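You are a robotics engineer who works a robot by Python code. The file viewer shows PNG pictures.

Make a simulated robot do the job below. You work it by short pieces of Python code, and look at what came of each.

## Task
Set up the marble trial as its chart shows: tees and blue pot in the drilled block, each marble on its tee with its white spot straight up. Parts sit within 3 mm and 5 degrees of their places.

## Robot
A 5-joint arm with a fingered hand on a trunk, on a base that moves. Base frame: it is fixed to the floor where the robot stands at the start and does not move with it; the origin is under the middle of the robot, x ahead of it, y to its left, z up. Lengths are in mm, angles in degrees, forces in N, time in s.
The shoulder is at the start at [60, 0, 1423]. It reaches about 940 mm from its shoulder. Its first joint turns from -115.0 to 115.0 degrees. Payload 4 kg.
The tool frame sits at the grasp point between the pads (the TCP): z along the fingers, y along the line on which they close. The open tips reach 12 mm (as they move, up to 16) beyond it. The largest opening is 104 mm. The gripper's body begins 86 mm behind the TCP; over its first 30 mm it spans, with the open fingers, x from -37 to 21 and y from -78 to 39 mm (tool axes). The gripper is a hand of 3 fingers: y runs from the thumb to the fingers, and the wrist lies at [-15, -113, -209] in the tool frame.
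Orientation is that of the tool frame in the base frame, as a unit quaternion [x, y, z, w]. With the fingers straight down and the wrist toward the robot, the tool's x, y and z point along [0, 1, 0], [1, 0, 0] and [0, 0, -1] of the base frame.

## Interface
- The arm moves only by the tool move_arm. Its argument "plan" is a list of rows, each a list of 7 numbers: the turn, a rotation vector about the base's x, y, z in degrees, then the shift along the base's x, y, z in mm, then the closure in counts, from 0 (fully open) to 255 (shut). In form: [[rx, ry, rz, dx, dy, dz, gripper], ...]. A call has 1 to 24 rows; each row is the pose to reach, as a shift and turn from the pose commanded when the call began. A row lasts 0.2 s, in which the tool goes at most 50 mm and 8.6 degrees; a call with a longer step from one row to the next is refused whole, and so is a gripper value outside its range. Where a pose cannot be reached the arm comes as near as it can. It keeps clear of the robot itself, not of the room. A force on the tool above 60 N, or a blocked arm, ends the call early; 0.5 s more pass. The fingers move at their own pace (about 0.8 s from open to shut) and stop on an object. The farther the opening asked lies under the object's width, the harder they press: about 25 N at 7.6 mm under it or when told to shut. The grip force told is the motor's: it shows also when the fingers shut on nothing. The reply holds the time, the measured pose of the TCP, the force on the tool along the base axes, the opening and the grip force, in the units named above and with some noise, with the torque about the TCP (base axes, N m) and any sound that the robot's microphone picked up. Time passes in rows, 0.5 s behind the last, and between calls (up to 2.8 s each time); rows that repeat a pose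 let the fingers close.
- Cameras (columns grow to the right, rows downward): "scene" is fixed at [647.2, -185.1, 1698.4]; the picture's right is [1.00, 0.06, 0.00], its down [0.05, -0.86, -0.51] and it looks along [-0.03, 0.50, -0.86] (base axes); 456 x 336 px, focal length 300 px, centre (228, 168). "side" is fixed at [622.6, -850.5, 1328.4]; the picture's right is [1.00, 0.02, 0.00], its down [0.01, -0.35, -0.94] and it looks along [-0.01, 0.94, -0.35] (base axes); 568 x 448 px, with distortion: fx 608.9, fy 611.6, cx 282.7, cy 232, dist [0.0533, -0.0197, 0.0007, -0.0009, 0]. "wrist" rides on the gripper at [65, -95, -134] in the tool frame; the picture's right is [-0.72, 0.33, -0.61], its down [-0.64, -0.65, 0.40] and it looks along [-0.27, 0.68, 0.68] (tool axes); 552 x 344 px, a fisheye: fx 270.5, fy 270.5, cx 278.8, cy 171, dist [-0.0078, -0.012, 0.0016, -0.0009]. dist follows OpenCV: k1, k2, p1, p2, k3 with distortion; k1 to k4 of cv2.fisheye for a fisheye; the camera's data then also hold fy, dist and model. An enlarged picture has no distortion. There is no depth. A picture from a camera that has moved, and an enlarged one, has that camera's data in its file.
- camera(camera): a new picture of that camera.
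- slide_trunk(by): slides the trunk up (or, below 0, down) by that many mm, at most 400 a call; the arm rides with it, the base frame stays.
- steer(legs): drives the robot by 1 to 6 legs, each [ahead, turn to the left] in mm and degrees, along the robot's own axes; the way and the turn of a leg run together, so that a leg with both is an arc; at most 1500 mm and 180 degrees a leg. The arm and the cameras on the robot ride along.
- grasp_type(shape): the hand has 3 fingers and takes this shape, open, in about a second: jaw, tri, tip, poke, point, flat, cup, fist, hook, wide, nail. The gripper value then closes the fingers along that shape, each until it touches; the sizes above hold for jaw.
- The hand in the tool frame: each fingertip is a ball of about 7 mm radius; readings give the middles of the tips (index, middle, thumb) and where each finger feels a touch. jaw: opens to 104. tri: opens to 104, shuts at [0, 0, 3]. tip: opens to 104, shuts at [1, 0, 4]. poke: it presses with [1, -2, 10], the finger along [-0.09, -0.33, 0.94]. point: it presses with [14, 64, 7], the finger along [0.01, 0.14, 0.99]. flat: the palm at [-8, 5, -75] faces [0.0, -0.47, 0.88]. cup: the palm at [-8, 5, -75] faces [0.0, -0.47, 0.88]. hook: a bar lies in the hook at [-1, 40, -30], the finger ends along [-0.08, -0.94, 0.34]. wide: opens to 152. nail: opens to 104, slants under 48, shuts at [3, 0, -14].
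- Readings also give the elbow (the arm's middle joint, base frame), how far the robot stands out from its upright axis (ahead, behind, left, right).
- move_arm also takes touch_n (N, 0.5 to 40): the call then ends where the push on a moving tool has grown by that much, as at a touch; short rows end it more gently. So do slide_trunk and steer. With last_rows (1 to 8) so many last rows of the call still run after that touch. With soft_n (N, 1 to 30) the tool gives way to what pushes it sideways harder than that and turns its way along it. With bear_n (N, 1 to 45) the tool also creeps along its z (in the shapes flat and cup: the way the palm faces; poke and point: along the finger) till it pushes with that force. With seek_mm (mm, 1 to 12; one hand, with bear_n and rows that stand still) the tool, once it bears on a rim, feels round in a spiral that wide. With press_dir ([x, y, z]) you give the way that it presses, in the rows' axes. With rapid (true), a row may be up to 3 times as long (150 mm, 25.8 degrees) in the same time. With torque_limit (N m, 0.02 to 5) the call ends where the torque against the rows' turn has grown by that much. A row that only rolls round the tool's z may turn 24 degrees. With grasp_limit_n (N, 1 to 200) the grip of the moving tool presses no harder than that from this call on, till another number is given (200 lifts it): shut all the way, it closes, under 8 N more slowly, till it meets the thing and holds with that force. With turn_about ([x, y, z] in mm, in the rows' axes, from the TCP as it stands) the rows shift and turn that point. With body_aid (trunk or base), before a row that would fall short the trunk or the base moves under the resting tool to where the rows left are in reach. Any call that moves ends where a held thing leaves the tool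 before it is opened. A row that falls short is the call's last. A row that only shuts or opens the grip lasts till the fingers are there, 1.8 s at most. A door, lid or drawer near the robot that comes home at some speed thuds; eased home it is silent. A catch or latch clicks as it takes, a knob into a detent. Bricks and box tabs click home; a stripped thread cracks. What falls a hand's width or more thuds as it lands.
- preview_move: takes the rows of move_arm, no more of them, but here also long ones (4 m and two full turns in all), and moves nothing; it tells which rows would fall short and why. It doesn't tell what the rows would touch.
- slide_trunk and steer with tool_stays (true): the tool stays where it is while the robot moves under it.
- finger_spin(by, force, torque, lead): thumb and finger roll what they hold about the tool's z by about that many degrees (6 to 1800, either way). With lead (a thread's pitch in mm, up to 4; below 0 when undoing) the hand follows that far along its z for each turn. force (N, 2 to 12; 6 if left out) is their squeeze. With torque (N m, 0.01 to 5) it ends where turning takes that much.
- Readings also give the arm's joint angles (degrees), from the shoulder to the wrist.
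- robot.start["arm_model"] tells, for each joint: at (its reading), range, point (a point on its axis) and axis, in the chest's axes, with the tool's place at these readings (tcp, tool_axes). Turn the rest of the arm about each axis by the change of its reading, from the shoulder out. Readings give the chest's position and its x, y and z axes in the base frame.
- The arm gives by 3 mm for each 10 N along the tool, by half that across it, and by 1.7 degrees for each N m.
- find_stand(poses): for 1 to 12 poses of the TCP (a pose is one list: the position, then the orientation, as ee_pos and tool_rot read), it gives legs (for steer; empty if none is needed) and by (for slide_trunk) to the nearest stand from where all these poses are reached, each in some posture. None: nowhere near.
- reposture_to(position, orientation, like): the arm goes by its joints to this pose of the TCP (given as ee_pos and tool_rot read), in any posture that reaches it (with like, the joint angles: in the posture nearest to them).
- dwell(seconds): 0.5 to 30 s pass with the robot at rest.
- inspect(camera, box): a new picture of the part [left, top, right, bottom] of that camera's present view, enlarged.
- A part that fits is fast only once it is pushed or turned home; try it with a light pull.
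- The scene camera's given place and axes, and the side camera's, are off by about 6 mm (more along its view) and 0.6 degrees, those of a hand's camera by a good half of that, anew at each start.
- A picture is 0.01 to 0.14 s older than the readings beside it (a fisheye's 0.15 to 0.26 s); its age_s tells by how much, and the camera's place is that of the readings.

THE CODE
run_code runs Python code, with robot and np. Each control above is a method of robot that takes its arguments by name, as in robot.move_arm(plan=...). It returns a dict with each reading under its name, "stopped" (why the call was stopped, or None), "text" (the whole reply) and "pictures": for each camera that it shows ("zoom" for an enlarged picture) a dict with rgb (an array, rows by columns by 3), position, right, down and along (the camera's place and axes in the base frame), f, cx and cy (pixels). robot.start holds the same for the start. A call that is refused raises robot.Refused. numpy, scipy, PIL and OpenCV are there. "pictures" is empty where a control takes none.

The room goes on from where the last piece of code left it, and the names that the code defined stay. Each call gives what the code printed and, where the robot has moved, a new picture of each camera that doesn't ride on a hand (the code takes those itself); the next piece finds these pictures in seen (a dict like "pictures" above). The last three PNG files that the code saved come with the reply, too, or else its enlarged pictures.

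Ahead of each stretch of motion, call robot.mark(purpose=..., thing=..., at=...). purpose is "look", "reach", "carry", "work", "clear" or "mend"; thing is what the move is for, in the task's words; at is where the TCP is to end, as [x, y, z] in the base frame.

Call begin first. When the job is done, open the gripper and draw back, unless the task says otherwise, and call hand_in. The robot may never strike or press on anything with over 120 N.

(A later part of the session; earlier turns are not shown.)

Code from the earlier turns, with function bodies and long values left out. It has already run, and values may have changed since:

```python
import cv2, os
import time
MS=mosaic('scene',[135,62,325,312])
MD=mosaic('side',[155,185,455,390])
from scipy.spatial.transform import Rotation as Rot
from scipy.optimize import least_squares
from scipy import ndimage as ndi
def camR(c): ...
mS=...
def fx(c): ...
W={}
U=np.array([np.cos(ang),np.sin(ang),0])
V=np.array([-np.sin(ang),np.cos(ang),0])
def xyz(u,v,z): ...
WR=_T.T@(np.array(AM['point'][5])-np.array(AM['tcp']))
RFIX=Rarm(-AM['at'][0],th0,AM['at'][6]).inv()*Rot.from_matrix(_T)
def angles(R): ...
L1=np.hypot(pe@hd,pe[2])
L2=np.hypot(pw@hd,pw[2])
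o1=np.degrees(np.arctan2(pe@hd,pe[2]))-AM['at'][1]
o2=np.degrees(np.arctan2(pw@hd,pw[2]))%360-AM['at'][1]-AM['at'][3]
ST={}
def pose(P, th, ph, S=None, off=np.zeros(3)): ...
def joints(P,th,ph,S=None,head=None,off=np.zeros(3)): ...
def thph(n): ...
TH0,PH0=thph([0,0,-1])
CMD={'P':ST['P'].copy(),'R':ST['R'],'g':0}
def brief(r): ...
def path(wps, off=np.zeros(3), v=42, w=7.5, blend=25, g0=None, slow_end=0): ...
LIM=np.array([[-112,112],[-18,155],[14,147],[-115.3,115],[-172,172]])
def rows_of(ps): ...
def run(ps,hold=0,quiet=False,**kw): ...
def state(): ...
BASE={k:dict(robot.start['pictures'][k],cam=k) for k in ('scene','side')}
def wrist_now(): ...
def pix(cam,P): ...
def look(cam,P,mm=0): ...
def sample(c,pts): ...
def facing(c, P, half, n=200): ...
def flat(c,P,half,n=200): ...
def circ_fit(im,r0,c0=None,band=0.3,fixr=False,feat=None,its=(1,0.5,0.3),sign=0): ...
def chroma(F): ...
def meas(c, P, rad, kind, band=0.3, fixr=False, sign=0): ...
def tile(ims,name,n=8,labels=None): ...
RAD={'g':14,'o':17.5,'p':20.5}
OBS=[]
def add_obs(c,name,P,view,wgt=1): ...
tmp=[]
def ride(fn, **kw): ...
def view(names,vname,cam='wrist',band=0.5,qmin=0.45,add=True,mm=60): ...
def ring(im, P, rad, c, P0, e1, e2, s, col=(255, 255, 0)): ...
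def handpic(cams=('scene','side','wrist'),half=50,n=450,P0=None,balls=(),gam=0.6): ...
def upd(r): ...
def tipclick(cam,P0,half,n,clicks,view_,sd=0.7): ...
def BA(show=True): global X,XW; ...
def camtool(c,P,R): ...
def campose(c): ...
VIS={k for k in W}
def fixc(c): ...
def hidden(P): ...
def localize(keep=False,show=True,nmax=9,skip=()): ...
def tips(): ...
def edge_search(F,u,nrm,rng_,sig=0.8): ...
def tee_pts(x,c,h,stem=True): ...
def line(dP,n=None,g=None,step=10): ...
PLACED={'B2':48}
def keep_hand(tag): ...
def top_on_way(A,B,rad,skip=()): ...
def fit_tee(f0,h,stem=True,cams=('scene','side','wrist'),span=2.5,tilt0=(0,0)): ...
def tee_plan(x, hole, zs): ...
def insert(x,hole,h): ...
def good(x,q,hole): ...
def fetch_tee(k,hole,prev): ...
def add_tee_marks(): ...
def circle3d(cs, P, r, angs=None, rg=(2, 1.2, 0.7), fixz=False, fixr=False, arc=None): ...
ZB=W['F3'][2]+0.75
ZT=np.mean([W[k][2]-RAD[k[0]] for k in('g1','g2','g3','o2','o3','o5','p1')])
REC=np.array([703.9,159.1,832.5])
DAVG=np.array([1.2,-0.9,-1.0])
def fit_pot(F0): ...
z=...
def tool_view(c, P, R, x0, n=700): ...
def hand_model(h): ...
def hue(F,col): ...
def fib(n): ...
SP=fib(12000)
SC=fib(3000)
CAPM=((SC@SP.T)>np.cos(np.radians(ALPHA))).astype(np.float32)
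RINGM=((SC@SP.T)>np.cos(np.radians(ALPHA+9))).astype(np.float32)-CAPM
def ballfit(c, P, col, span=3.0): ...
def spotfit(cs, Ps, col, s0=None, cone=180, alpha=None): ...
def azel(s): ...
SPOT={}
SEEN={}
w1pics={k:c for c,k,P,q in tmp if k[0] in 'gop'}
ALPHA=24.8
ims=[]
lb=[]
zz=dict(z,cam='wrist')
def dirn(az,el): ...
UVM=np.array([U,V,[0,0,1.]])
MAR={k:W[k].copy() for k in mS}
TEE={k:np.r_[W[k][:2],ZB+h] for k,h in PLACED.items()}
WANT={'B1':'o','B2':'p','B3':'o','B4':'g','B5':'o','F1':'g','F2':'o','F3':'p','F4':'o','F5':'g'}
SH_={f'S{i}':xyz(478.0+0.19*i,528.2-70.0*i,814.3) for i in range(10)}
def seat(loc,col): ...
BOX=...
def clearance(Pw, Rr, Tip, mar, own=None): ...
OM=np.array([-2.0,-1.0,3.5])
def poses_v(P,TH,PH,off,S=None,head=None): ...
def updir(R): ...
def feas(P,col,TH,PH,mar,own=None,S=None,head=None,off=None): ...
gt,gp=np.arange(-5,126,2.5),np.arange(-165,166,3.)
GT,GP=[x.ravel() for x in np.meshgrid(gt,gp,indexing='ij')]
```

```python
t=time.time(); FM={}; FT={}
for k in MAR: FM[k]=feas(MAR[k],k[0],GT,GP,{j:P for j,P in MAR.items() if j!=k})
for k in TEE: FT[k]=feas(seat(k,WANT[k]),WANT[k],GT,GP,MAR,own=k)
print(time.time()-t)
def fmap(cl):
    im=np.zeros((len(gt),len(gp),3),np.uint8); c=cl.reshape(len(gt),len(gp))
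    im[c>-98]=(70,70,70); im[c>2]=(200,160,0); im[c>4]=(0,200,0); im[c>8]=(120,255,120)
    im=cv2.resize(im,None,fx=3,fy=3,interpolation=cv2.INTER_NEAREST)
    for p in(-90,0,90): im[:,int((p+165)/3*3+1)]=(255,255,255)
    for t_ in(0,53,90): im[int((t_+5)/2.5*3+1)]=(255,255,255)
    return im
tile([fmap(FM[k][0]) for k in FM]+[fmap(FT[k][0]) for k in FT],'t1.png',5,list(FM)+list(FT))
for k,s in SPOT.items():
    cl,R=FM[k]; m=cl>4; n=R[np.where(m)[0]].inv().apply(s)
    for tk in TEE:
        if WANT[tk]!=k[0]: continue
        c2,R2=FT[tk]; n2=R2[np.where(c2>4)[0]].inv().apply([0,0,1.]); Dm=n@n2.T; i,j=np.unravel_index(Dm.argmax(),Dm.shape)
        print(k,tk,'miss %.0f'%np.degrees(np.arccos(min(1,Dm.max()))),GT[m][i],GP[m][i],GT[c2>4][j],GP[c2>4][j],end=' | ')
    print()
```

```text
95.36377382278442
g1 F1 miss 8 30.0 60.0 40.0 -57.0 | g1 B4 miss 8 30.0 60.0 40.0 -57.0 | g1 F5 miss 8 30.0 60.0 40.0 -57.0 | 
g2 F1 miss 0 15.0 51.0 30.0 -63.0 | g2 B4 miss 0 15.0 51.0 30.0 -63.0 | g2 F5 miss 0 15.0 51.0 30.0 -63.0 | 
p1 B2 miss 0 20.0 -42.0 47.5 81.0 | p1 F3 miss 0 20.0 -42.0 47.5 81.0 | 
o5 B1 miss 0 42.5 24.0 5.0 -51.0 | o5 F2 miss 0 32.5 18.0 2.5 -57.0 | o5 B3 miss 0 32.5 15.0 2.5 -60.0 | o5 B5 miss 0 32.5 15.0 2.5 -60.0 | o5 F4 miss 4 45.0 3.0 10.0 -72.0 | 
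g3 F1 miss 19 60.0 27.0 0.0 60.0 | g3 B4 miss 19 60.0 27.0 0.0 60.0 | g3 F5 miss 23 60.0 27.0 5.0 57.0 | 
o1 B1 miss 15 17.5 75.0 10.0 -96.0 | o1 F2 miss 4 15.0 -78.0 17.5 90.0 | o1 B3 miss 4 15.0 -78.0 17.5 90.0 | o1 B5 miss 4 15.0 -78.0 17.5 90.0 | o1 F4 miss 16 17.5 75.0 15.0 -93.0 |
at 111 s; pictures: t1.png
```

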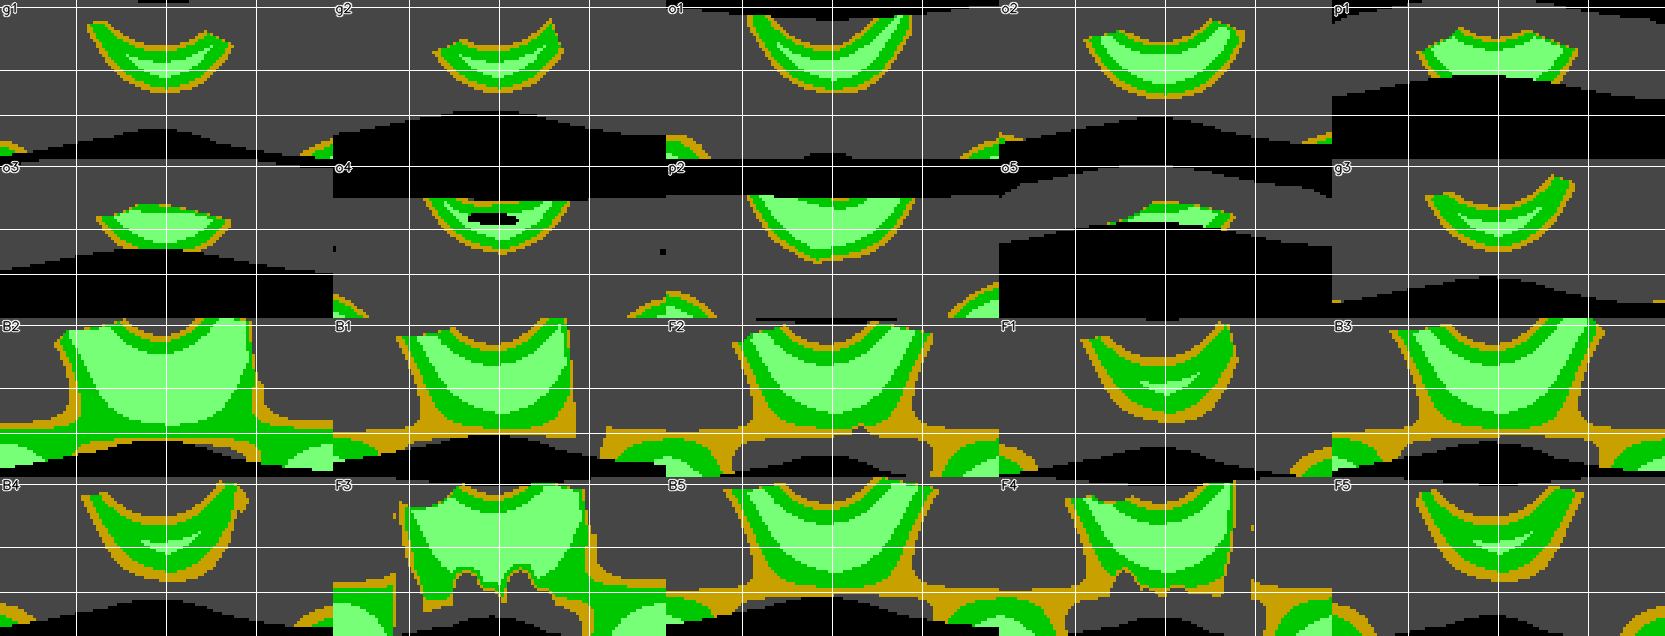

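```python
def clearance(Pw,Rr,Tip,mar,own=None):
    shp=Pw.shape[:-1]; Q=(Pw.reshape(-1,3)@UVM.T).astype(np.float32); R_=np.broadcast_to(Rr,shp).ravel().astype(np.float32); soft=4*np.broadcast_to(Tip,shp).ravel().astype(np.float32)
    best=np.full(len(Q),25,np.float32); u,v,z=Q[:,0].copy(),Q[:,1].copy(),Q[:,2].copy(); low=z-R_-25
    for lo,hi,sup in BOX:
        i=np.flatnonzero((low<hi[2]+4)&(u+R_+29>lo[0]))
        if not len(i): continue
        du=np.maximum(lo[0]-u[i],u[i]-hi[0]); dv=np.maximum(lo[1]-v[i],v[i]-hi[1]); dz=np.maximum(lo[2]-z[i],z[i]-hi[2])
        d=np.sqrt(np.maximum(du,0)**2+np.maximum(dv,0)**2+np.maximum(dz,0)**2)+np.minimum(np.maximum(np.maximum(du,dv),dz),0)-R_[i]+(soft[i] if sup else -4)
        best[i]=np.minimum(best[i],d)
    j=np.flatnonzero(low<932); uj,vj,zj,Rj=u[j],v[j],z[j],R_[j]
    for k,P,rad in [(k,P,12) for k,P in TEE.items()]+[('pot',REC+[0,0,58],41)]+[(k,P,0) for k,P in mar.items()]:
        p=UVM@P; m=np.flatnonzero(np.abs(vj-np.float32(p[1]))-Rj<rad+50)
        if not len(m): continue
        dh=np.hypot(uj[m]-p[0],vj[m]-p[1])-rad; dz=zj[m]-p[2]
        if rad: d=np.hypot(np.maximum(dh,0),np.maximum(dz,0))+np.minimum(np.maximum(dh,dz),0)-Rj[m]+(soft[j[m]]*0.6 if k==own else -1)
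        else: d=np.hypot(dh,dz)-RAD[k[0]]-Rj[m]-3
        best[j[m]]=np.minimum(best[j[m]],d)
    return best.reshape(shp).min(-1)
from scipy.spatial import cKDTree
gt,gp=np.arange(-5,131,3.),np.arange(-168,169,4.)
GT,GP=[x.ravel() for x in np.meshgrid(gt,gp,indexing='ij')]
GN=(Rot.from_euler('ZYX',np.stack([0*GT,GT,GP],-1),degrees=True)*RFIX).inv().apply([0,0,1.])
PRE=(np.abs(GN[:,1])<np.sin(np.radians(48)))&(GN[:,2]<0.05)
def fset(P,col,mar,own=None,S=None,head=None,need=4.0):
    cl=np.full(len(GT),-99.); i=np.flatnonzero(PRE)
    cl[i],_=feas(P,col,GT[i],GP[i],mar,own,S,head); R=poses_v(P,GT,GP,OM,S,head)[1]
    ok=cl>need; dep=np.zeros(len(GT))
    for side in (GT<=90,GT>90):
        bad=~ok&((GT<=96) if side[0] else (GT>=84)); g=ok&side
        if g.any(): dep[g]=np.degrees(cKDTree(GN[bad]).query(GN[g])[0])
    dep=np.minimum(dep,np.minimum(GT+5+3,(172-np.abs(GP))))*ok
    i=np.flatnonzero(ok)
    return dict(th=GT[i],ph=GP[i],n=GN[i],M=R.as_matrix()[i],dep=dep[i],cl=cl[i],all=cl,depall=dep)
def depth_at(F,n):
    # margin (deg) of the place pose that has tool direction n up
    m=n@RFIX.as_matrix().T; th=np.degrees(np.arcsin(np.clip(-m[...,0],-1,1))); ph=np.degrees(np.arctan2(m[...,1],m[...,2]))
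    D=F['depall'].reshape(len(gt),len(gp))
    return ndi.map_coordinates(D,[((th+5)/3).ravel(),((ph+168)/4).ravel()],order=1).reshape(th.shape),th,ph
def one_move(F1,F2,s,wp=1.6,cap=14):
    n=np.einsum('nji,j->ni',F1['M'],s); d2,th,ph=depth_at(F2,n)
    sc=np.minimum(np.minimum(F1['dep']*wp,d2),cap)+0.02*(F1['dep']+d2)-0.004*(np.abs(F1['ph']-ph)+np.abs(F1['th']-th))-3*(F1['th']>90); i=sc.argmax()
    return dict(score=round(sc[i],1),pick=(F1['th'][i],F1['ph'][i]),place=(round(th[i],1),round(ph[i],1)),dep=(round(F1['dep'][i],1),round(d2[i],1)))
np.set_printoptions(legacy='1.25')
t=time.time()
FM={k:fset(MAR[k],k[0],{j:P for j,P in MAR.items() if j!=k}) for k in MAR}
FT={k:fset(seat(k,WANT[k]),WANT[k],MAR,own=k) for k in TEE}
print(time.time()-t)
for k,s in SPOT.items():
    for tk in TEE:
        if WANT[tk]==k[0]: print(k,tk,one_move(FM[k],FT[tk],s))
```

```text
11.283945560455322
g1 F1 {'score': -0.3, 'pick': (37.0, 40.0), 'place': (39.9, -92.4), 'dep': (12.5, 0.0)}
g1 B4 {'score': -0.3, 'pick': (37.0, 40.0), 'place': (39.9, -92.4), 'dep': (12.5, 0.0)}
g1 F5 {'score': -0.3, 'pick': (37.0, 40.0), 'place': (39.9, -92.4), 'dep': (12.5, 0.0)}
g2 F1 {'score': 5.1, 'pick': (31.0, 56.0), 'place': (22.9, -65.0), 'dep': (3.4, 5.6)}
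g2 B4 {'score': 5.1, 'pick': (31.0, 56.0), 'place': (22.9, -65.0), 'dep': (3.4, 5.6)}
g2 F5 {'score': 5.1, 'pick': (31.0, 56.0), 'place': (22.9, -65.0), 'dep': (3.4, 5.6)}
p1 B2 {'score': 13.3, 'pick': (40.0, -64.0), 'place': (34.0, 71.7), 'dep': (8.4, 13.5)}
p1 F3 {'score': 13.3, 'pick': (40.0, -64.0), 'place': (34.0, 71.7), 'dep': (8.4, 13.5)}
o5 B1 {'score': 2.9, 'pick': (46.0, 24.0), 'place': (5.8, -51.6), 'dep': (3.0, 3.2)}
o5 F2 {'score': 4.5, 'pick': (46.0, 16.0), 'place': (6.1, -59.8), 'dep': (3.0, 5.1)}
o5 B3 {'score': 5.8, 'pick': (43.0, 16.0), 'place': (5.3, -59.5), 'dep': (6.0, 6.0)}
o5 B5 {'score': 5.8, 'pick': (43.0, 16.0), 'place': (5.3, -59.5), 'dep': (6.0, 6.0)}
o5 F4 {'score': -0.3, 'pick': (40.0, -8.0), 'place': (5.4, -84.0), 'dep': (9.0, 0.0)}
g3 F1 {'score': -0.1, 'pick': (52.0, 0.0), 'place': (-25.5, 25.7), 'dep': (15.1, 0.0)}
g3 B4 {'score': -0.1, 'pick': (52.0, 0.0), 'place': (-25.5, 25.7), 'dep': (15.1, 0.0)}
g3 F5 {'score': -0.1, 'pick': (52.0, 0.0), 'place': (-25.5, 25.7), 'dep': (15.1, 0.0)}
o1 B1 {'score': -0.5, 'pick': (22.0, 52.0), 'place': (14.8, -131.8), 'dep': (14.2, 0.0)}
o1 F2 {'score': -0.5, 'pick': (22.0, 52.0), 'place': (14.8, -131.8), 'dep': (14.2, 0.0)}
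o1 B3 {'score': -0.5, 'pick': (22.0, 52.0), 'place': (14.8, -131.8), 'dep': (14.2, 0.0)}
o1 B5 {'score': -0.5, 'pick': (22.0, 52.0), 'place': (14.8, -131.8), 'dep': (14.2, 0.0)}
o1 F4 {'score': -0.5, 'pick': (22.0, 52.0), 'place': (14.8, -131.8), 'dep': (14.2, 0.0)}
at 111 s; pictures: none, as the robot has not moved
```

```python
SG=fib(4000); SGT=cKDTree(SG)
def value1(F1,F2,wp=1.6,cap=14):
    n=np.einsum('nji,sj->sni',F1['M'],SG); d2,th,ph=depth_at(F2,n)
    return (np.minimum(np.minimum(F1['dep'][None]*wp,d2),cap)-0.006*(np.abs(F1['ph']-ph)+np.abs(F1['th']-th))-3*(F1['th']>90)).max(1)
def two_move(F1,FL,V1,s,wp=1.6,cap=14):
    n=np.einsum('nji,j->ni',F1['M'],s); s2=np.einsum('mij,nj->nmi',FL['M'],n)
    v=V1[SGT.query(s2.reshape(-1,3))[1]].reshape(s2.shape[:2])
    sc=np.minimum(np.minimum(np.minimum(F1['dep'][:,None]*wp,FL['dep'][None]*wp),cap),v)+0.05*v+0.01*(F1['dep'][:,None]+FL['dep'][None])-0.006*(np.abs(F1['ph'][:,None]-FL['ph'])+np.abs(F1['th'][:,None]-FL['th']))-3*(F1['th'][:,None]>90)-3*(FL['th'][None]>90)
    i,j=np.unravel_index(sc.argmax(),sc.shape)
    return dict(score=round(sc[i,j],1),pick=(F1['th'][i],F1['ph'][i]),place=(FL['th'][j],FL['ph'][j]),dep=(round(F1['dep'][i],1),round(FL['dep'][j],1)),mid=azel(s2[i,j]).tolist()),s2[i,j]
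FS={}
for k,tk,locs in [('g3','F5',['F5','S9','S7']),('g1','B4',['B4','F1','S1','S2']),('o5','B5',['B5','S8']),('o1','B1',['B1','S0','S1'])]:
    mar={j:P for j,P in MAR.items() if j!=k}
    for L in locs:
        FL=FT[L] if L in TEE else fset(seat(L,k[0]),k[0],mar)
        V1=value1(FL,FT[tk]); p,s2=two_move(FM[k],FL,V1,SPOT[k]); print(k,L,p,'\n      then',one_move(FL,FT[tk],s2))
```

```text
g3 F5 {'score': 9.7, 'pick': (58.0, -4.0), 'place': (127.0, 160.0), 'dep': (9.0, 12.0), 'mid': [-153.0, 8.9]} 
      then {'score': 13.6, 'pick': (13.0, 64.0), 'place': (48.3, -27.1), 'dep': (9.7, 13.7)}
g3 S9 {'score': 4.1, 'pick': (64.0, 0.0), 'place': (19.0, 56.0), 'dep': (3.4, 3.0), 'mid': [-95.8, 43.8]} 
      then {'score': 4.7, 'pick': (49.0, -32.0), 'place': (13.4, -67.7), 'dep': (3.9, 4.8)}
g3 S7 {'score': 3.1, 'pick': (64.0, -8.0), 'place': (25.0, 52.0), 'dep': (3.0, 3.0), 'mid': [-80.9, 36.6]} 
      then {'score': 3.3, 'pick': (49.0, -32.0), 'place': (8.0, -72.9), 'dep': (2.6, 3.5)}
g1 B4 {'score': 14.1, 'pick': (34.0, 44.0), 'place': (37.0, -44.0), 'dep': (11.3, 10.9), 'mid': [-115.8, 57.3]} 
      then {'score': 14.4, 'pick': (46.0, 24.0), 'place': (45.8, -23.7), 'dep': (16.7, 14.7)}
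g1 F1 {'score': 14.1, 'pick': (34.0, 44.0), 'place': (37.0, -44.0), 'dep': (11.3, 10.9), 'mid': [-87.0, 57.3]} 
      then {'score': 14.4, 'pick': (46.0, 24.0), 'place': (45.7, -23.6), 'dep': (16.7, 14.5)}
g1 S1 {'score': 11.4, 'pick': (31.0, 44.0), 'place': (49.0, -16.0), 'dep': (9.0, 7.7), 'mid': [-70.6, 44.3]} 
      then {'score': 12.3, 'pick': (46.0, 24.0), 'place': (40.2, -39.8), 'dep': (8.0, 12.1)}
g1 S2 {'score': 11.4, 'pick': (31.0, 44.0), 'place': (52.0, -8.0), 'dep': (9.0, 7.5), 'mid': [-82.1, 40.6]} 
      then {'score': 10.8, 'pick': (43.0, 28.0), 'place': (38.5, -38.7), 'dep': (8.2, 10.7)}
o5 B5 {'score': 14.4, 'pick': (40.0, 28.0), 'place': (40.0, -40.0), 'dep': (8.7, 24.8), 'mid': [-23.6, 53.7]} 
      then {'score': 14.4, 'pick': (73.0, 28.0), 'place': (36.8, 22.4), 'dep': (8.9, 21.3)}
o5 S8 {'score': 14.3, 'pick': (40.0, 16.0), 'place': (28.0, -56.0), 'dep': (9.0, 11.6), 'mid': [-42.3, 66.4]} 
      then {'score': 14.4, 'pick': (61.0, -4.0), 'place': (37.4, -5.5), 'dep': (9.0, 18.3)}
o1 B1 {'score': 14.0, 'pick': (43.0, -36.0), 'place': (52.0, 4.0), 'dep': (12.1, 30.9), 'mid': [137.3, -30.2]} 
      then {'score': 14.0, 'pick': (19.0, -76.0), 'place': (12.1, 52.2), 'dep': (12.0, 15.0)}
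o1 S0 {'score': 13.8, 'pick': (37.0, 36.0), 'place': (49.0, -8.0), 'dep': (15.7, 15.0), 'mid': [-85.9, -30.4]} 
      then {'score': 13.9, 'pick': (16.0, 64.0), 'place': (21.6, -68.8), 'dep': (9.0, 15.0)}
o1 S1 {'score': 13.8, 'pick': (28.0, 48.0), 'place': (49.0, -4.0), 'dep': (16.1, 15.0), 'mid': [-90.4, -18.5]} 
      then {'score': 14.0, 'pick': (22.0, 60.0), 'place': (22.6, -62.5), 'dep': (9.0, 17.7)}
at 111 s; pictures: none, as the robot has not moved
```

```python
for dz in (0,-100):
    S=ST['S']+[0,0,dz]
    F1=fset(MAR['o5'],'o',{j:P for j,P in MAR.items() if j!='o5'},S=S)
    for tk in ('B5','F4','B3'): print(dz,tk,one_move(F1,fset(seat(tk,'o'),'o',MAR,own=tk,S=S),SPOT['o5']))
def g2h(g): return (103.2-0.397*g)/2+6.5
def gopen(col,extra=11): return (103.2-(2*RAD[col]+extra))/0.397
def check(ps,mar,own=None,held=None,d=None,hoff=None,h0=None):
    # smallest gap along a path (dense), for the hand and for a held marble
    d=DAVG if d is None else d
    seq=[(CMD['P'],CMD['R'],CMD['g'])]+[p[:3] for p in ps]; out=[]
    for (T0,R0_,g0),(T1,R1,g1) in zip(seq[:-1],seq[1:]):
        c=[]
        for t in (0.25,0.5,0.75,1):
            R=Rot.from_rotvec((R1*R0_.inv()).as_rotvec()*t)*R0_; T=T0+(T1-T0)*t+d
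            Ph,Rr,Tip=hand_model(RAD[held]+3.5 if held else g2h(g0+(g1-g0)*t))
            c.append(float(clearance((T+R.apply(Ph))[None],Rr,Tip,mar,own)[0]))
            if held: c.append(float(clearance((T+R.apply(OM if hoff is None else hoff))[None,None],np.array([RAD[held]]),np.array([1.]),mar,own)[0])+1.7)
        out.append(min(c))
    return np.array(out).round(0)
print(gopen('o'),gopen('g'),gopen('p'))
```

```text
0 B5 {'score': 5.8, 'pick': (43.0, 16.0), 'place': (5.3, -59.5), 'dep': (6.0, 6.0)}
0 F4 {'score': -0.3, 'pick': (40.0, -8.0), 'place': (5.4, -84.0), 'dep': (9.0, 0.0)}
0 B3 {'score': 5.8, 'pick': (43.0, 16.0), 'place': (5.3, -59.5), 'dep': (6.0, 6.0)}
-100 B5 {'score': 7.8, 'pick': (55.0, 16.0), 'place': (8.2, -60.9), 'dep': (6.0, 8.0)}
-100 F4 {'score': 0.8, 'pick': (58.0, 4.0), 'place': (9.1, -73.8), 'dep': (3.0, 1.2)}
-100 B3 {'score': 7.8, 'pick': (55.0, 16.0), 'place': (8.2, -60.9), 'dep': (6.0, 8.0)}
144.08060453400503 161.71284634760704 128.96725440806046
at 111 s; pictures: none, as the robot has not moved
```

```python
for k,h in PLACED.items():
    o=[o for o in OBS if o['name']=='T'+k and o['cam']=='scene'][0]
    cc=fx(dict(BASE['scene'])); dvec=camR(cc).T@o['d']; P=cc['position']+dvec*(ZB+h-0.3-cc['position'][2])/dvec[2]
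    W['T'+k]=P; TEE[k]=np.r_[P[:2],ZB+h]; print(k,(P-W[k])[:2].round(2),end=' ')
def others(k): return {j:P for j,P in MAR.items() if j!=k}
NAME={'g':'green marble','o':'orange marble','p':'purple marble'}
k='o5'; th,ph=43,16; g=gopen('o')
robot.mark(purpose='clear',thing='blue pot',at=(CMD['P']+[0,0,40]).round(0).tolist())
run([(CMD['P'],CMD['R'],15)],quiet=True)
cur=CMD['P']+CMD['R'].apply(OM); up=updir(pose(MAR[k],th,ph,off=OM)[1])
ps=path([(cur+[0,0,42],TH0,0,15),(MAR[k]+up*40+[0,0,55]-DAVG,th,ph,100),(MAR[k]+up*24-DAVG,th,ph,g)],off=OM,blend=25,slow_end=2)
cl=check(ps,others(k)); print(cl,[p[3].round(0) for p in ps][-3:]); assert cl.min()>=3
robot.mark(purpose='reach',thing=NAME['o'],at=MAR[k].round(0).tolist())
r=run(ps,hold=1)
d=localize()
def marble(col,P,s0=None,cone=180,cams=('scene','side','wrist'),span=3.0,name='t1.png',spot=True,show=True):
    cs=[];fs=[]
    for cam in cams:
        c=look(cam,P,RAD[col]*4)
        if c is None: continue
        cs.append(c); fs.append(ballfit(c,P,col,span))
    Am=np.eye(3)*0.002; bv=Am@P
    for c,f in zip(cs,fs):
        C=fixc(c)['position']; dd=(f[0]-C)/np.linalg.norm(f[0]-C); wq=min(f[1],0.5)*(f[1]>0.04)*(0.5 if c['cam']=='wrist' else 1); M_=(np.eye(3)-np.outer(dd,dd))*wq; Am+=M_; bv+=M_@C
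    Q=np.linalg.solve(Am,bv); Ps=[];miss=[]
    for c,f in zip(cs,fs):
        C=fixc(c)['position']; dd=(f[0]-C)/np.linalg.norm(f[0]-C); p=C+dd*((Q-C)@dd); miss.append(round(float(np.linalg.norm(p-Q)),2)); Ps.append(p if f[1]>0.1 else Q)
    s,inf,ims=spotfit(cs,Ps,col,s0,cone); seen_=inf.pop('seen')
    if name: tile(ims,name,labels=[c['cam'] for c in cs])
    if show: print(col,'at',Q.round(2),'q',[(c['cam'],round(f[1],2)) for c,f in zip(cs,fs)],'miss',miss,'spot',azel(s),inf)
    ST['m']=dict(cs=cs,fs=fs,Ps=Ps,inf=inf,seen=seen_,ims=ims,miss=miss)
    return Q,s
Q,s=marble('o',MAR[k],SPOT[k],30); print((Q-MAR[k]).round(2))
tile(handpic(n=500,P0=MAR[k]+up*12),'t2.png')
```

```text
B2 [-0.29  0.12] B1 [0.05 0.56] F2 [0.08 0.54] F1 [ 0.26 -0.05] B3 [-0.33  0.45] B4 [ 0.36 -0.13] F3 [-0.18  0.48] B5 [0.54 0.25] F4 [0.3  0.18] F5 [-0.04  0.11] [ 3.  7. 16. 14. 15. 25. 25. 25. 25.] [array([29., 86., 51., -4., 16.]), array([29., 90., 47., -4., 16.]), array([29., 91., 45., -3., 16.])]
t 114.3 P [863.7, 123.2, 848.2] err [ 0.7 -0.4 -0.7] ang [-11.   43.2  16.1] rerr [ 0.09  0.16 -0.03] F [0.3, 0.5, -1.2] open 44.5 gf 0.1 stop None
    fingertips: [[5.2, 26.3, 4.5], [-10.9, 28.7, 3.9], [1.0, -27.7, 2.8]]
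    joints allow a turn about the tool's z of: [0.0, 0.0]
loc ['o5'] rms 0.04 true-cmd [1.36 0.17 0.11] [ 0.07  0.06 -0.05] read-cmd [ 0.7 -0.4 -0.7]
o at [866.71 120.34 819.96] q [('scene', 0.21), ('side', 0.64), ('wrist', 0.52)] miss [0.46, 0.09, 0.28] spot [-112.1   14.1] {'score': 914, 'nin': 119, 'al': 24.7}
[ 0.12  0.07 -0.28]
at 114 s; pictures: scene, side, t1.png, t2.png
```

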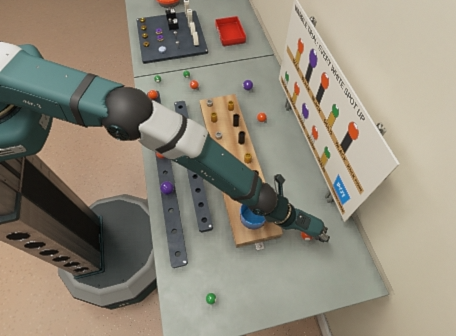

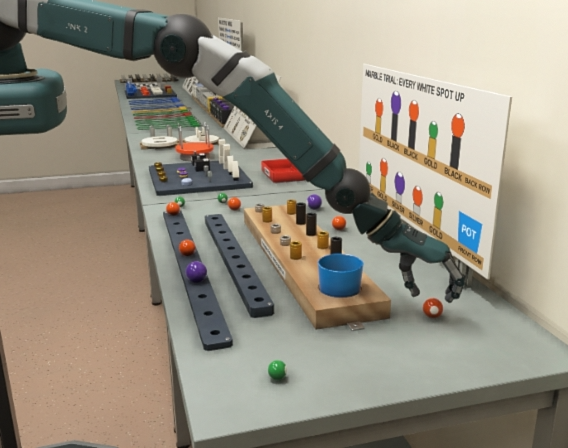

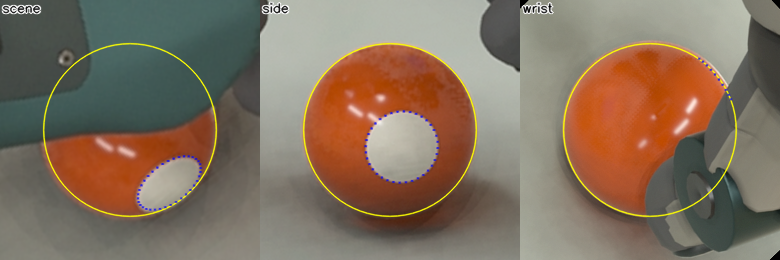

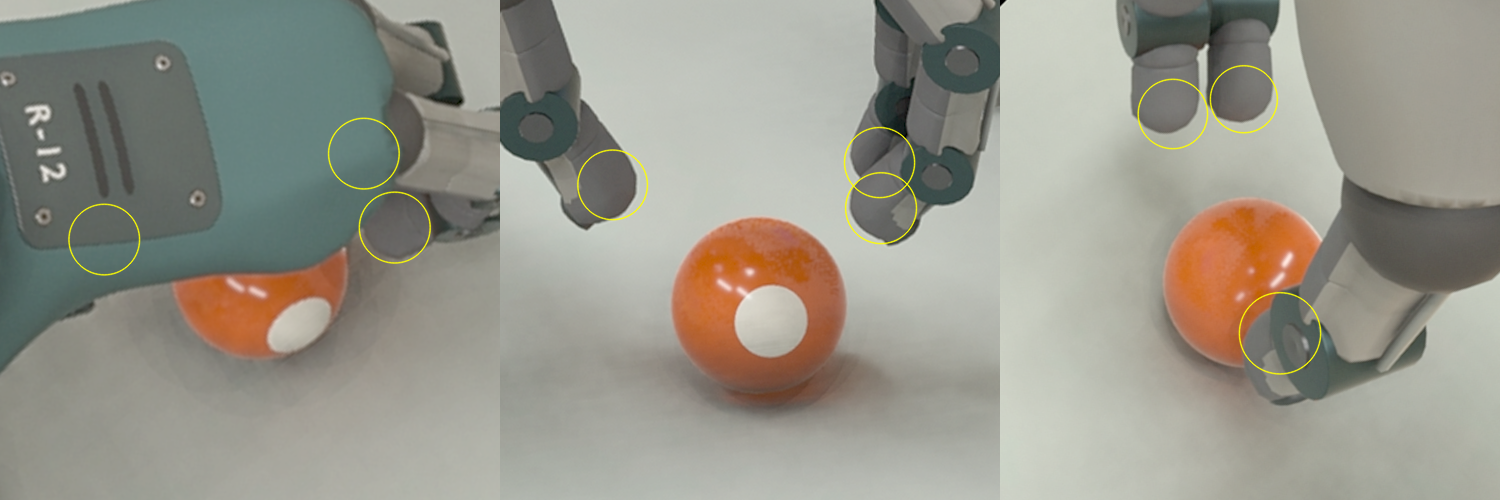

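```python
OM=np.array([-2.0,-1.0,3.5])
ps=path([(MAR[k]-d,th,ph,g)],off=OM,slow_end=3); ps+=[ps[-1]]+[(ps[-1][0],ps[-1][1],255)]*2
r=run(ps,grasp_limit_n=6)
VIS.discard(k); d=localize()
Q,s=marble('o',MAR[k],SPOT[k],40); print('moved',(Q-MAR[k]).round(2),'turned',np.degrees(np.arccos(s@SPOT[k])).round(1),'in tool',ST['Rv'].inv().apply(Q-ST['Pv']).round(2))
n=ST['Rv'].inv().apply(s); print('n',n,thph(n),depth_at(FT['B5'],n[None]))
tile(handpic(n=500,P0=MAR[k],half=40),'t2.png')
```

```text
t 116.9 P [867.2, 120.8, 822.4] err [ 1.1 -0.3 -1.7] ang [-11.   43.   16.1] rerr [ 0.05 -0.    0.09] F [-0.6, -0.5, -0.9] open 31.9 gf 4.4 stop None
    mean force: [-0.04, -0.07, 0.14]
    fingertips: [[5.9, 21.2, 4.2], [-10.7, 20.6, 4.3], [0.3, -24.7, 3.2]]
    touch: [[3.6, 15.6, 4.0], [-8.9, 16.1, 3.4], [-1.0, -17.4, 3.1]]
    joints allow a turn about the tool's z of: [0.0, 0.0]
loc [] rms 0.00 true-cmd [ 0.97  0.29 -1.79] [0.08 0.05 0.02] read-cmd [ 1.1 -0.3 -1.7]
o at [865.83 120.91 819.59] q [('scene', 0.0), ('side', 0.49), ('wrist', 0.39)] miss [1.01, 0.29, 0.74] spot [-111.    12.5] {'score': 673, 'nin': 79, 'al': 24.7}
moved [-0.76  0.65 -0.65] turned 1.9 in tool [-1.4  -1.36  2.27]
n [-0.86514352  0.3594573  -0.34973867] (3.610979432253512, -60.103088593600965) (array([4.68147897]), array([3.61097943]), array([-60.10308859]))
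at 117 s; pictures: scene, side, t1.png, t2.png
```

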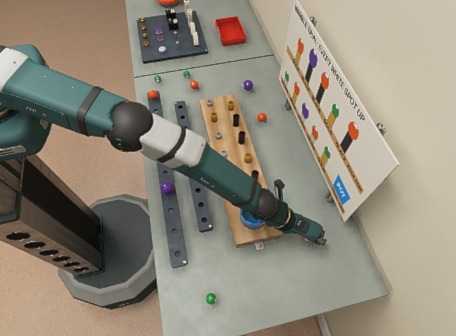

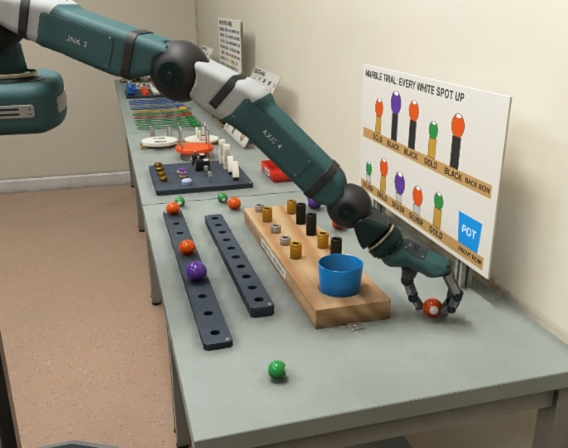

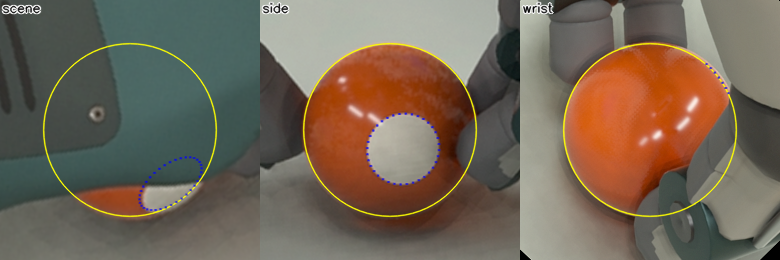

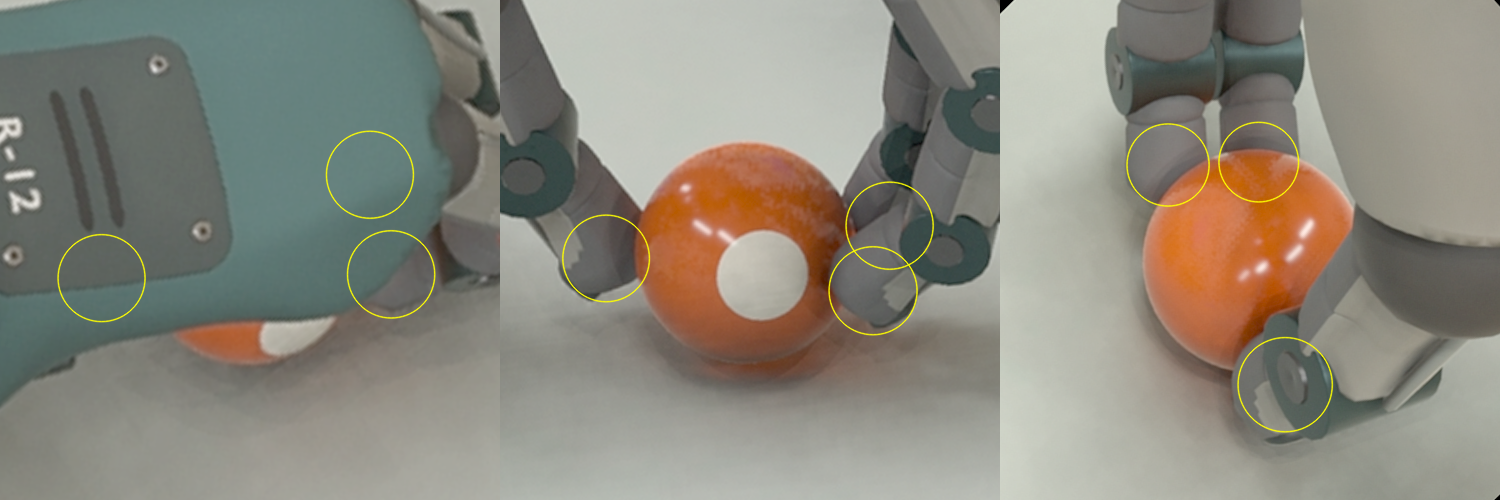

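```python
def carry_path(k,loc,th,ph,off,gap=5.,zs=(935,955,980,1010),d=None,minc=2.,own0=None):
    d=DAVG if d is None else d; col=k[0]; e=angles_c(); cur=CMD['P']+CMD['R'].apply(off); tgt=seat(loc,col)+[0,0,gap]-d
    best=None
    for z in zs:
        z=max(z,cur[2]+25,tgt[2]+22)
        ps=path([(np.r_[cur[:2],cur[2]+22],e[1],e[2],255),(np.r_[cur[:2]*0.85+tgt[:2]*0.15,z],e[1]*0.85+th*0.15,e[2]*0.85+ph*0.15,255),(np.r_[tgt[:2]*0.9+cur[:2]*0.1,z],th*0.9+e[1]*0.1,ph*0.9+e[2]*0.1,255),(tgt+[0,0,16],th,ph,255),(tgt,th,ph,255)],off=off,blend=30,slow_end=3,v=38,w=7)
        okj=all(p[3] is not None and np.all(p[3]>=LIM[:,0]) and np.all(p[3]<=LIM[:,1]) for p in ps)
        cl=check(ps,others(k),own=loc,held=col,d=d,hoff=off); mid=cl[3:-4].min() if len(cl)>7 else 99
        if okj and (best is None or min(mid,9)>best[0]): best=(min(mid,9),ps,cl,z)
    assert best is not None,'no path'
    print('carry z',best[3],best[2]); return best[1],best[2]
def angles_c():
    e=angles(CMD['R'])
    if np.cos(np.radians(e[0])-np.arctan2(*(CMD['P']-ST['S'])[1::-1]))<0: e=np.array([(e[0]+360)%360-180,180-e[1],(e[2]+360)%360-180])
    return e
off=np.array([-1.7,-1.2,2.8]); th2,ph2=thph(n)
ps,cl=carry_path(k,'B5',th2,ph2,off); print([p[3].round(0) for p in ps][-1],len(ps))
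assert cl.min()>=3
robot.mark(purpose='carry',thing=NAME['o'],at=seat('B5','o').round(0).tolist())
r=run(ps,hold=1)
d=localize(skip=['TB5'])
Q,s=marble('o',ST['Pv']+ST['Rv'].apply(off),np.array([0,0,1.]),40); print('off seat',(Q-seat('B5','o')).round(2),'in tool',ST['Rv'].inv().apply(Q-ST['Pv']).round(2))
tile(handpic(n=500,P0=Q,half=50),'t2.png')
```

```text
carry z 935 [ 9. 25. 25. 25. 25. 25. 25. 25. 25. 25. 25. 25. 25. 25. 25. 23. 12.  7.]
[ 11.  83. 100. -89. -60.] 18
t 120.9 P [702.5, 285.0, 907.3] err [ 1.2 -1.5 -2.2] ang [  6.1   3.9 -60.1] rerr [-0.05  0.28 -0.11] F [-0.2, 0.4, -0.3] open 30.9 gf 4.4 stop None
    fingertips: [[6.2, 19.8, 4.1], [-10.7, 20.6, 4.3], [0.3, -24.7, 3.2]]
    touch: [[4.2, 15.6, 4.5], [-9.5, 15.8, 4.0], [-0.5, -17.7, 3.5]]
    joints allow a turn about the tool's z of: [0.0, 0.0]
loc [] rms 0.00 true-cmd [ 1.16 -1.24 -1.69] [-0.01  0.21 -0.08] read-cmd [ 1.2 -1.5 -2.2]
o at [704.8  282.42 909.46] q [('scene', 0.49), ('side', 0.28), ('wrist', 0.42)] miss [0.47, 0.65, 1.82] spot [117.6  86.9] {'score': 709, 'nin': 110, 'al': 25.5}
off seat [ 0.45 -0.2   5.88] in tool [-3.04 -0.25  2.6 ]
at 121 s; pictures: scene, side, t1.png, t2.png
```

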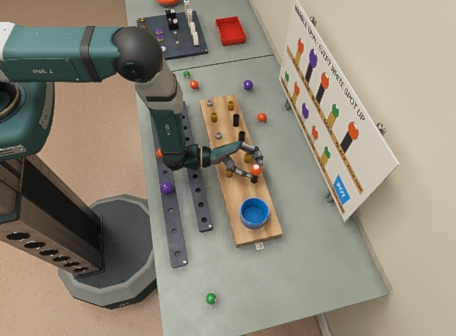

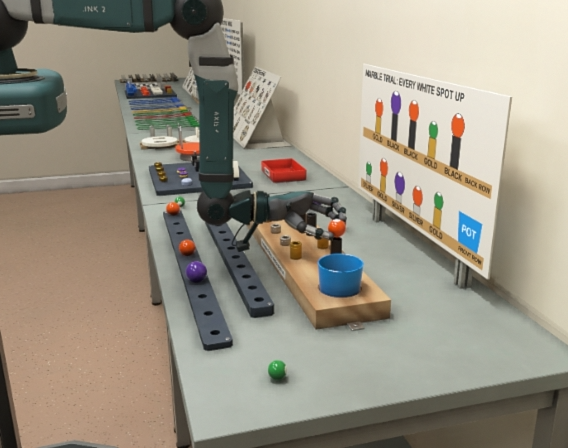

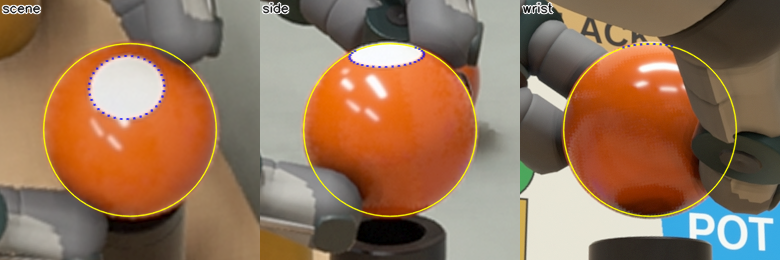

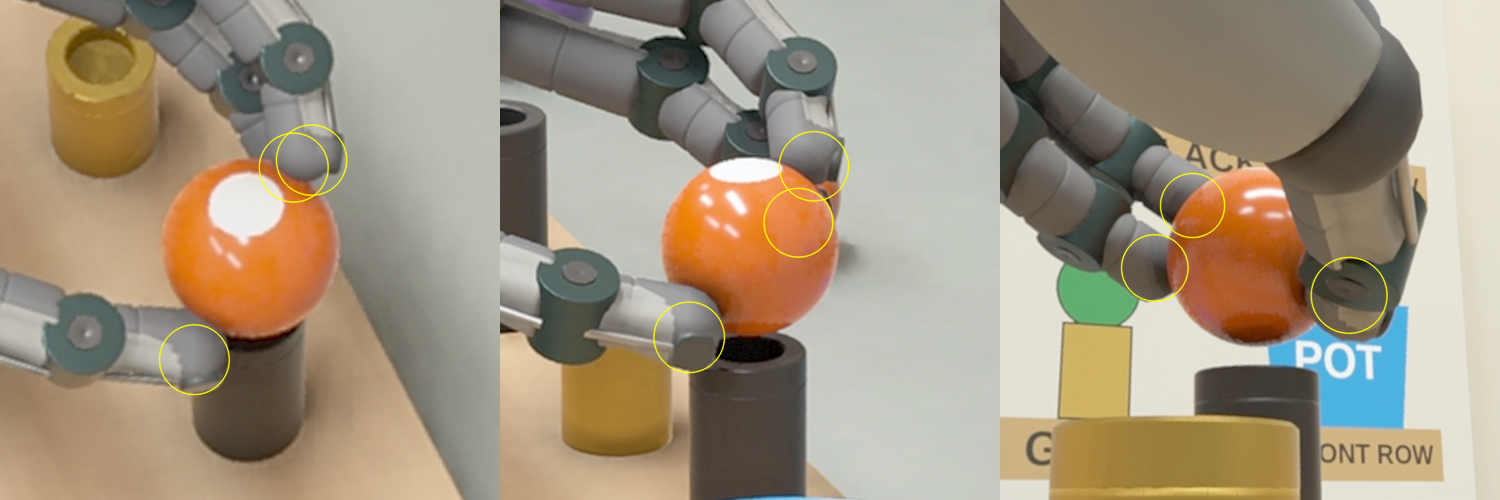

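```python
def tilt(s): return np.degrees(np.arcsin([s@U,s@V])).round(1)
for rep in range(2):
    Q,s=marble('o',Q,np.array([0,0,1.]),40,cams=('scene','side'),span=1.5); print('off seat',(Q-seat('B5','o')).round(2),tilt(s))
    m=ST['m']
    for c,P in zip(m['cs'],m['Ps']):
        s1,inf,_=spotfit([c],[P],'o',s,20); inf.pop('seen'); print('  ',c['cam'],tilt(s1),inf)
ims=[]
for c,P in zip(m['cs'],m['Ps']):
    cc=fixc(c); im,e1,e2,sc_=facing(cc,P,24,700); im=np.ascontiguousarray(im); ring(im,P,17.5,cc,P,e1,e2,sc_)
    for a_ in np.linspace(0,6.28,40):
        D=np.array([np.sin(np.radians(ALPHA))*np.cos(a_),np.sin(np.radians(ALPHA))*np.sin(a_),np.cos(np.radians(ALPHA))]); ring(im,P+17.5*D,0.08,cc,P,e1,e2,sc_,(0,0,255))
    ims.append(im)
tile(ims,'t2.png')
```

```text
o at [704.74 282.49 910.2 ] q [('scene', 0.5), ('side', 0.38)] miss [0.03, 0.04] spot [116.4  86.8] {'score': 710, 'nin': 110, 'al': 25.6}
off seat [ 0.39 -0.13  6.62] [-1.4  2.9]
   scene [-1.4  2.8] {'score': 514, 'nin': 70, 'al': 25.6}
   side [-2.1  2. ] {'score': 197, 'nin': 41, 'al': 24.6}
o at [704.72 282.58 910.1 ] q [('scene', 0.5), ('side', 0.31)] miss [0.01, 0.01] spot [117.1  86.9] {'score': 712, 'nin': 110, 'al': 25.5}
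off seat [ 0.37 -0.03  6.52] [-1.4  2.8]
   scene [-1.4  2.8] {'score': 514, 'nin': 70, 'al': 25.6}
   side [-2.1  2.1] {'score': 199, 'nin': 42, 'al': 24.6}
at 121 s; pictures: t1.png, t2.png
```

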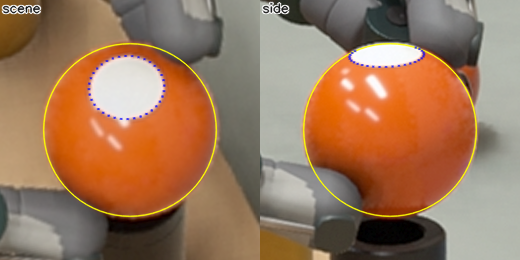

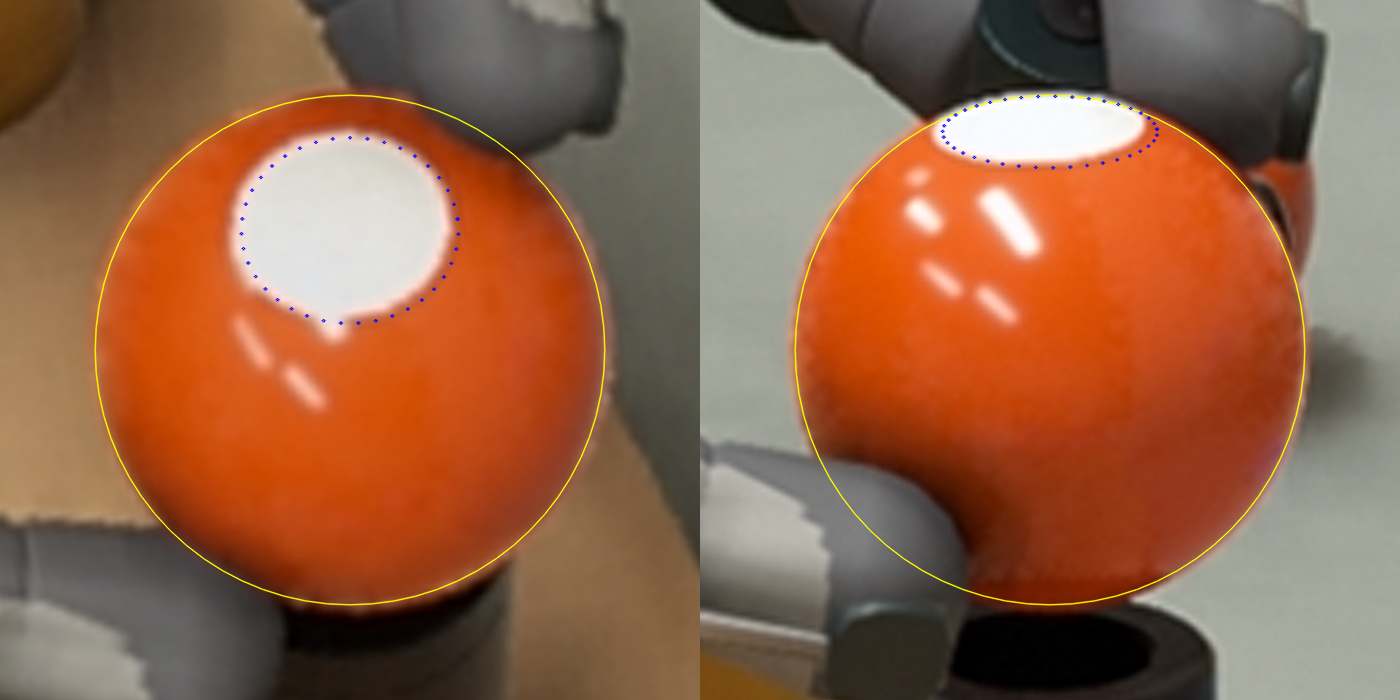

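```python
def settle(loc,col,Q,s,dz=-0.3,rot=True,touch=3,n=3):
    d=ST['d']; off=CMD['R'].inv().apply(Q-d-CMD['P']); e=angles_c()
    th,ph=thph(CMD['R'].inv().apply(s)) if rot else e[1:]
    tgt=seat(loc,col); ps=[]
    zs=np.linspace(Q[2],tgt[2]+dz,n+1)[1:]
    for z in zs:
        P=np.r_[tgt[:2],z]-d; T,R,_=pose(P,th,ph,off=off); ps.append((T,R,255,joints(P,th,ph,off=off)))
    print('to',round(th,1),round(ph,1),check(ps,others(HELD),own=loc,d=d,held=col,hoff=off))
    return run(ps+[ps[-1]],touch_n=touch)
HELD='o5'
s=dirn(0,90)+np.radians(-1.6)*U+np.radians(2.5)*V; s/=np.linalg.norm(s)
r=settle('B5','o',Q,s)
d=localize(skip=['TB5'])
Q,s=marble('o',seat('B5','o'),np.array([0,0,1.]),40,cams=('scene','side'),span=1.5); print('off seat',(Q-seat('B5','o')).round(2),tilt(s))
tile(handpic(n=500,P0=Q,half=40),'t2.png')
```

```text
to 5.6 -57.9 [7. 4. 2.]
t 121.9 P [702.5, 285.7, 900.7] err [ 1.6 -0.9 -2.2] ang [  6.1   5.7 -57.8] rerr [0.16 0.08 0.02] F [-0.8, -0.9, 0.3] open 30.9 gf 4.8 stop None
    fingertips: [[6.2, 19.8, 4.1], [-10.7, 20.6, 4.3], [0.3, -24.7, 3.2]]
    touch: [[4.2, 16.4, 4.0], [-8.5, 16.3, 4.4], [0.5, -18.1, 2.9]]
    joints allow a turn about the tool's z of: [0.0, 0.0]
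loc [] rms 0.00 true-cmd [ 1.62 -0.86 -0.73] [0.14 0.05 0.02] read-cmd [ 1.6 -0.9 -2.2]
o at [704.68 283.07 904.58] q [('scene', 0.46), ('side', 0.29)] miss [0.05, 0.09] spot [118.3  89.6] {'score': 746, 'nin': 109, 'al': 25.6}
off seat [0.33 0.46 1.  ] [-0.2  0.3]
at 122 s; pictures: scene, side, t1.png, t2.png
```

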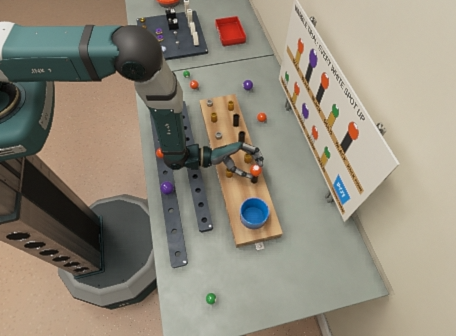

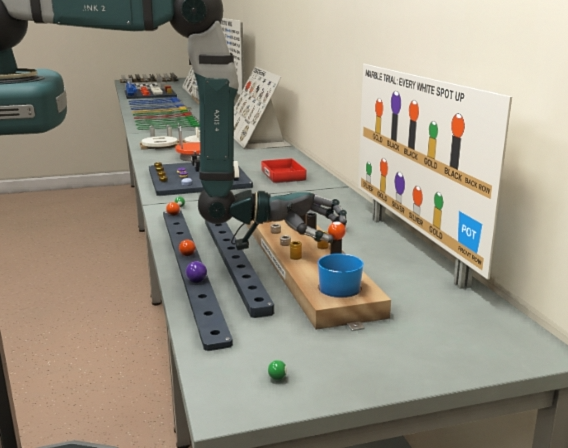

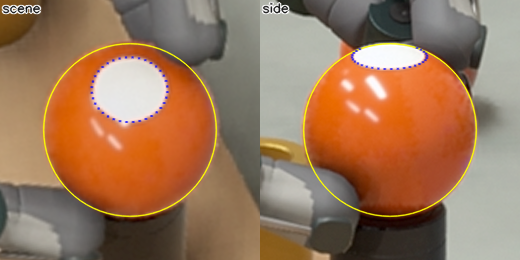

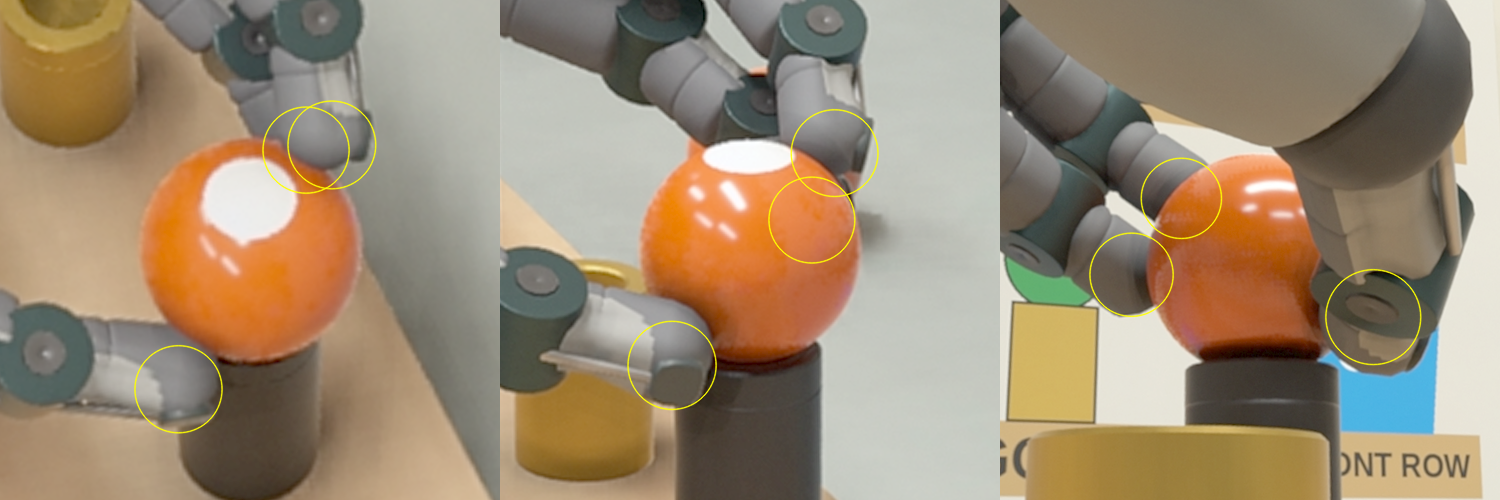

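```python
dP=seat('B5','o')-Q; dP[2]-=0.4
ps=line(dP,1); r=run(ps+[ps[-1]],touch_n=3)
Q,s=marble('o',seat('B5','o'),np.array([0,0,1.]),40,cams=('scene','side'),span=1.5); print('off seat',(Q-seat('B5','o')).round(2),tilt(s))
d=localize(skip=['TB5']); tile(handpic(n=500,P0=Q,half=40),'t2.png')
```

```text
t 122.8 P [700.9, 286.6, 900.4] err [ 0.4  0.5 -1.1] ang [  6.    5.6 -57.9] rerr [ 0.03 -0.03 -0.04] F [1.3, -0.1, 2.7] open 30.8 gf 5.6 stop None
    fingertips: [[5.8, 21.3, 4.4], [-10.7, 20.6, 4.3], [0.3, -24.7, 3.2]]
    touch: [[4.0, 16.2, 3.6], [-10.5, 17.0, 3.6], [-1.3, -17.7, 2.8]]
    joints allow a turn about the tool's z of: [0.0, 0.0]
o at [704.16 282.71 904.37] q [('scene', 0.52), ('side', 0.3)] miss [0.07, 0.11] spot [91.1 89.4] {'score': 745, 'nin': 108, 'al': 25.6}
off seat [-0.19  0.09  0.78] [-0.   0.6]
loc [] rms 0.00 true-cmd [ 1.   -0.02 -0.99] [ 0.04  0.   -0.  ] read-cmd [ 0.4  0.5 -1.1]
at 123 s; pictures: scene, side, t1.png, t2.png
```

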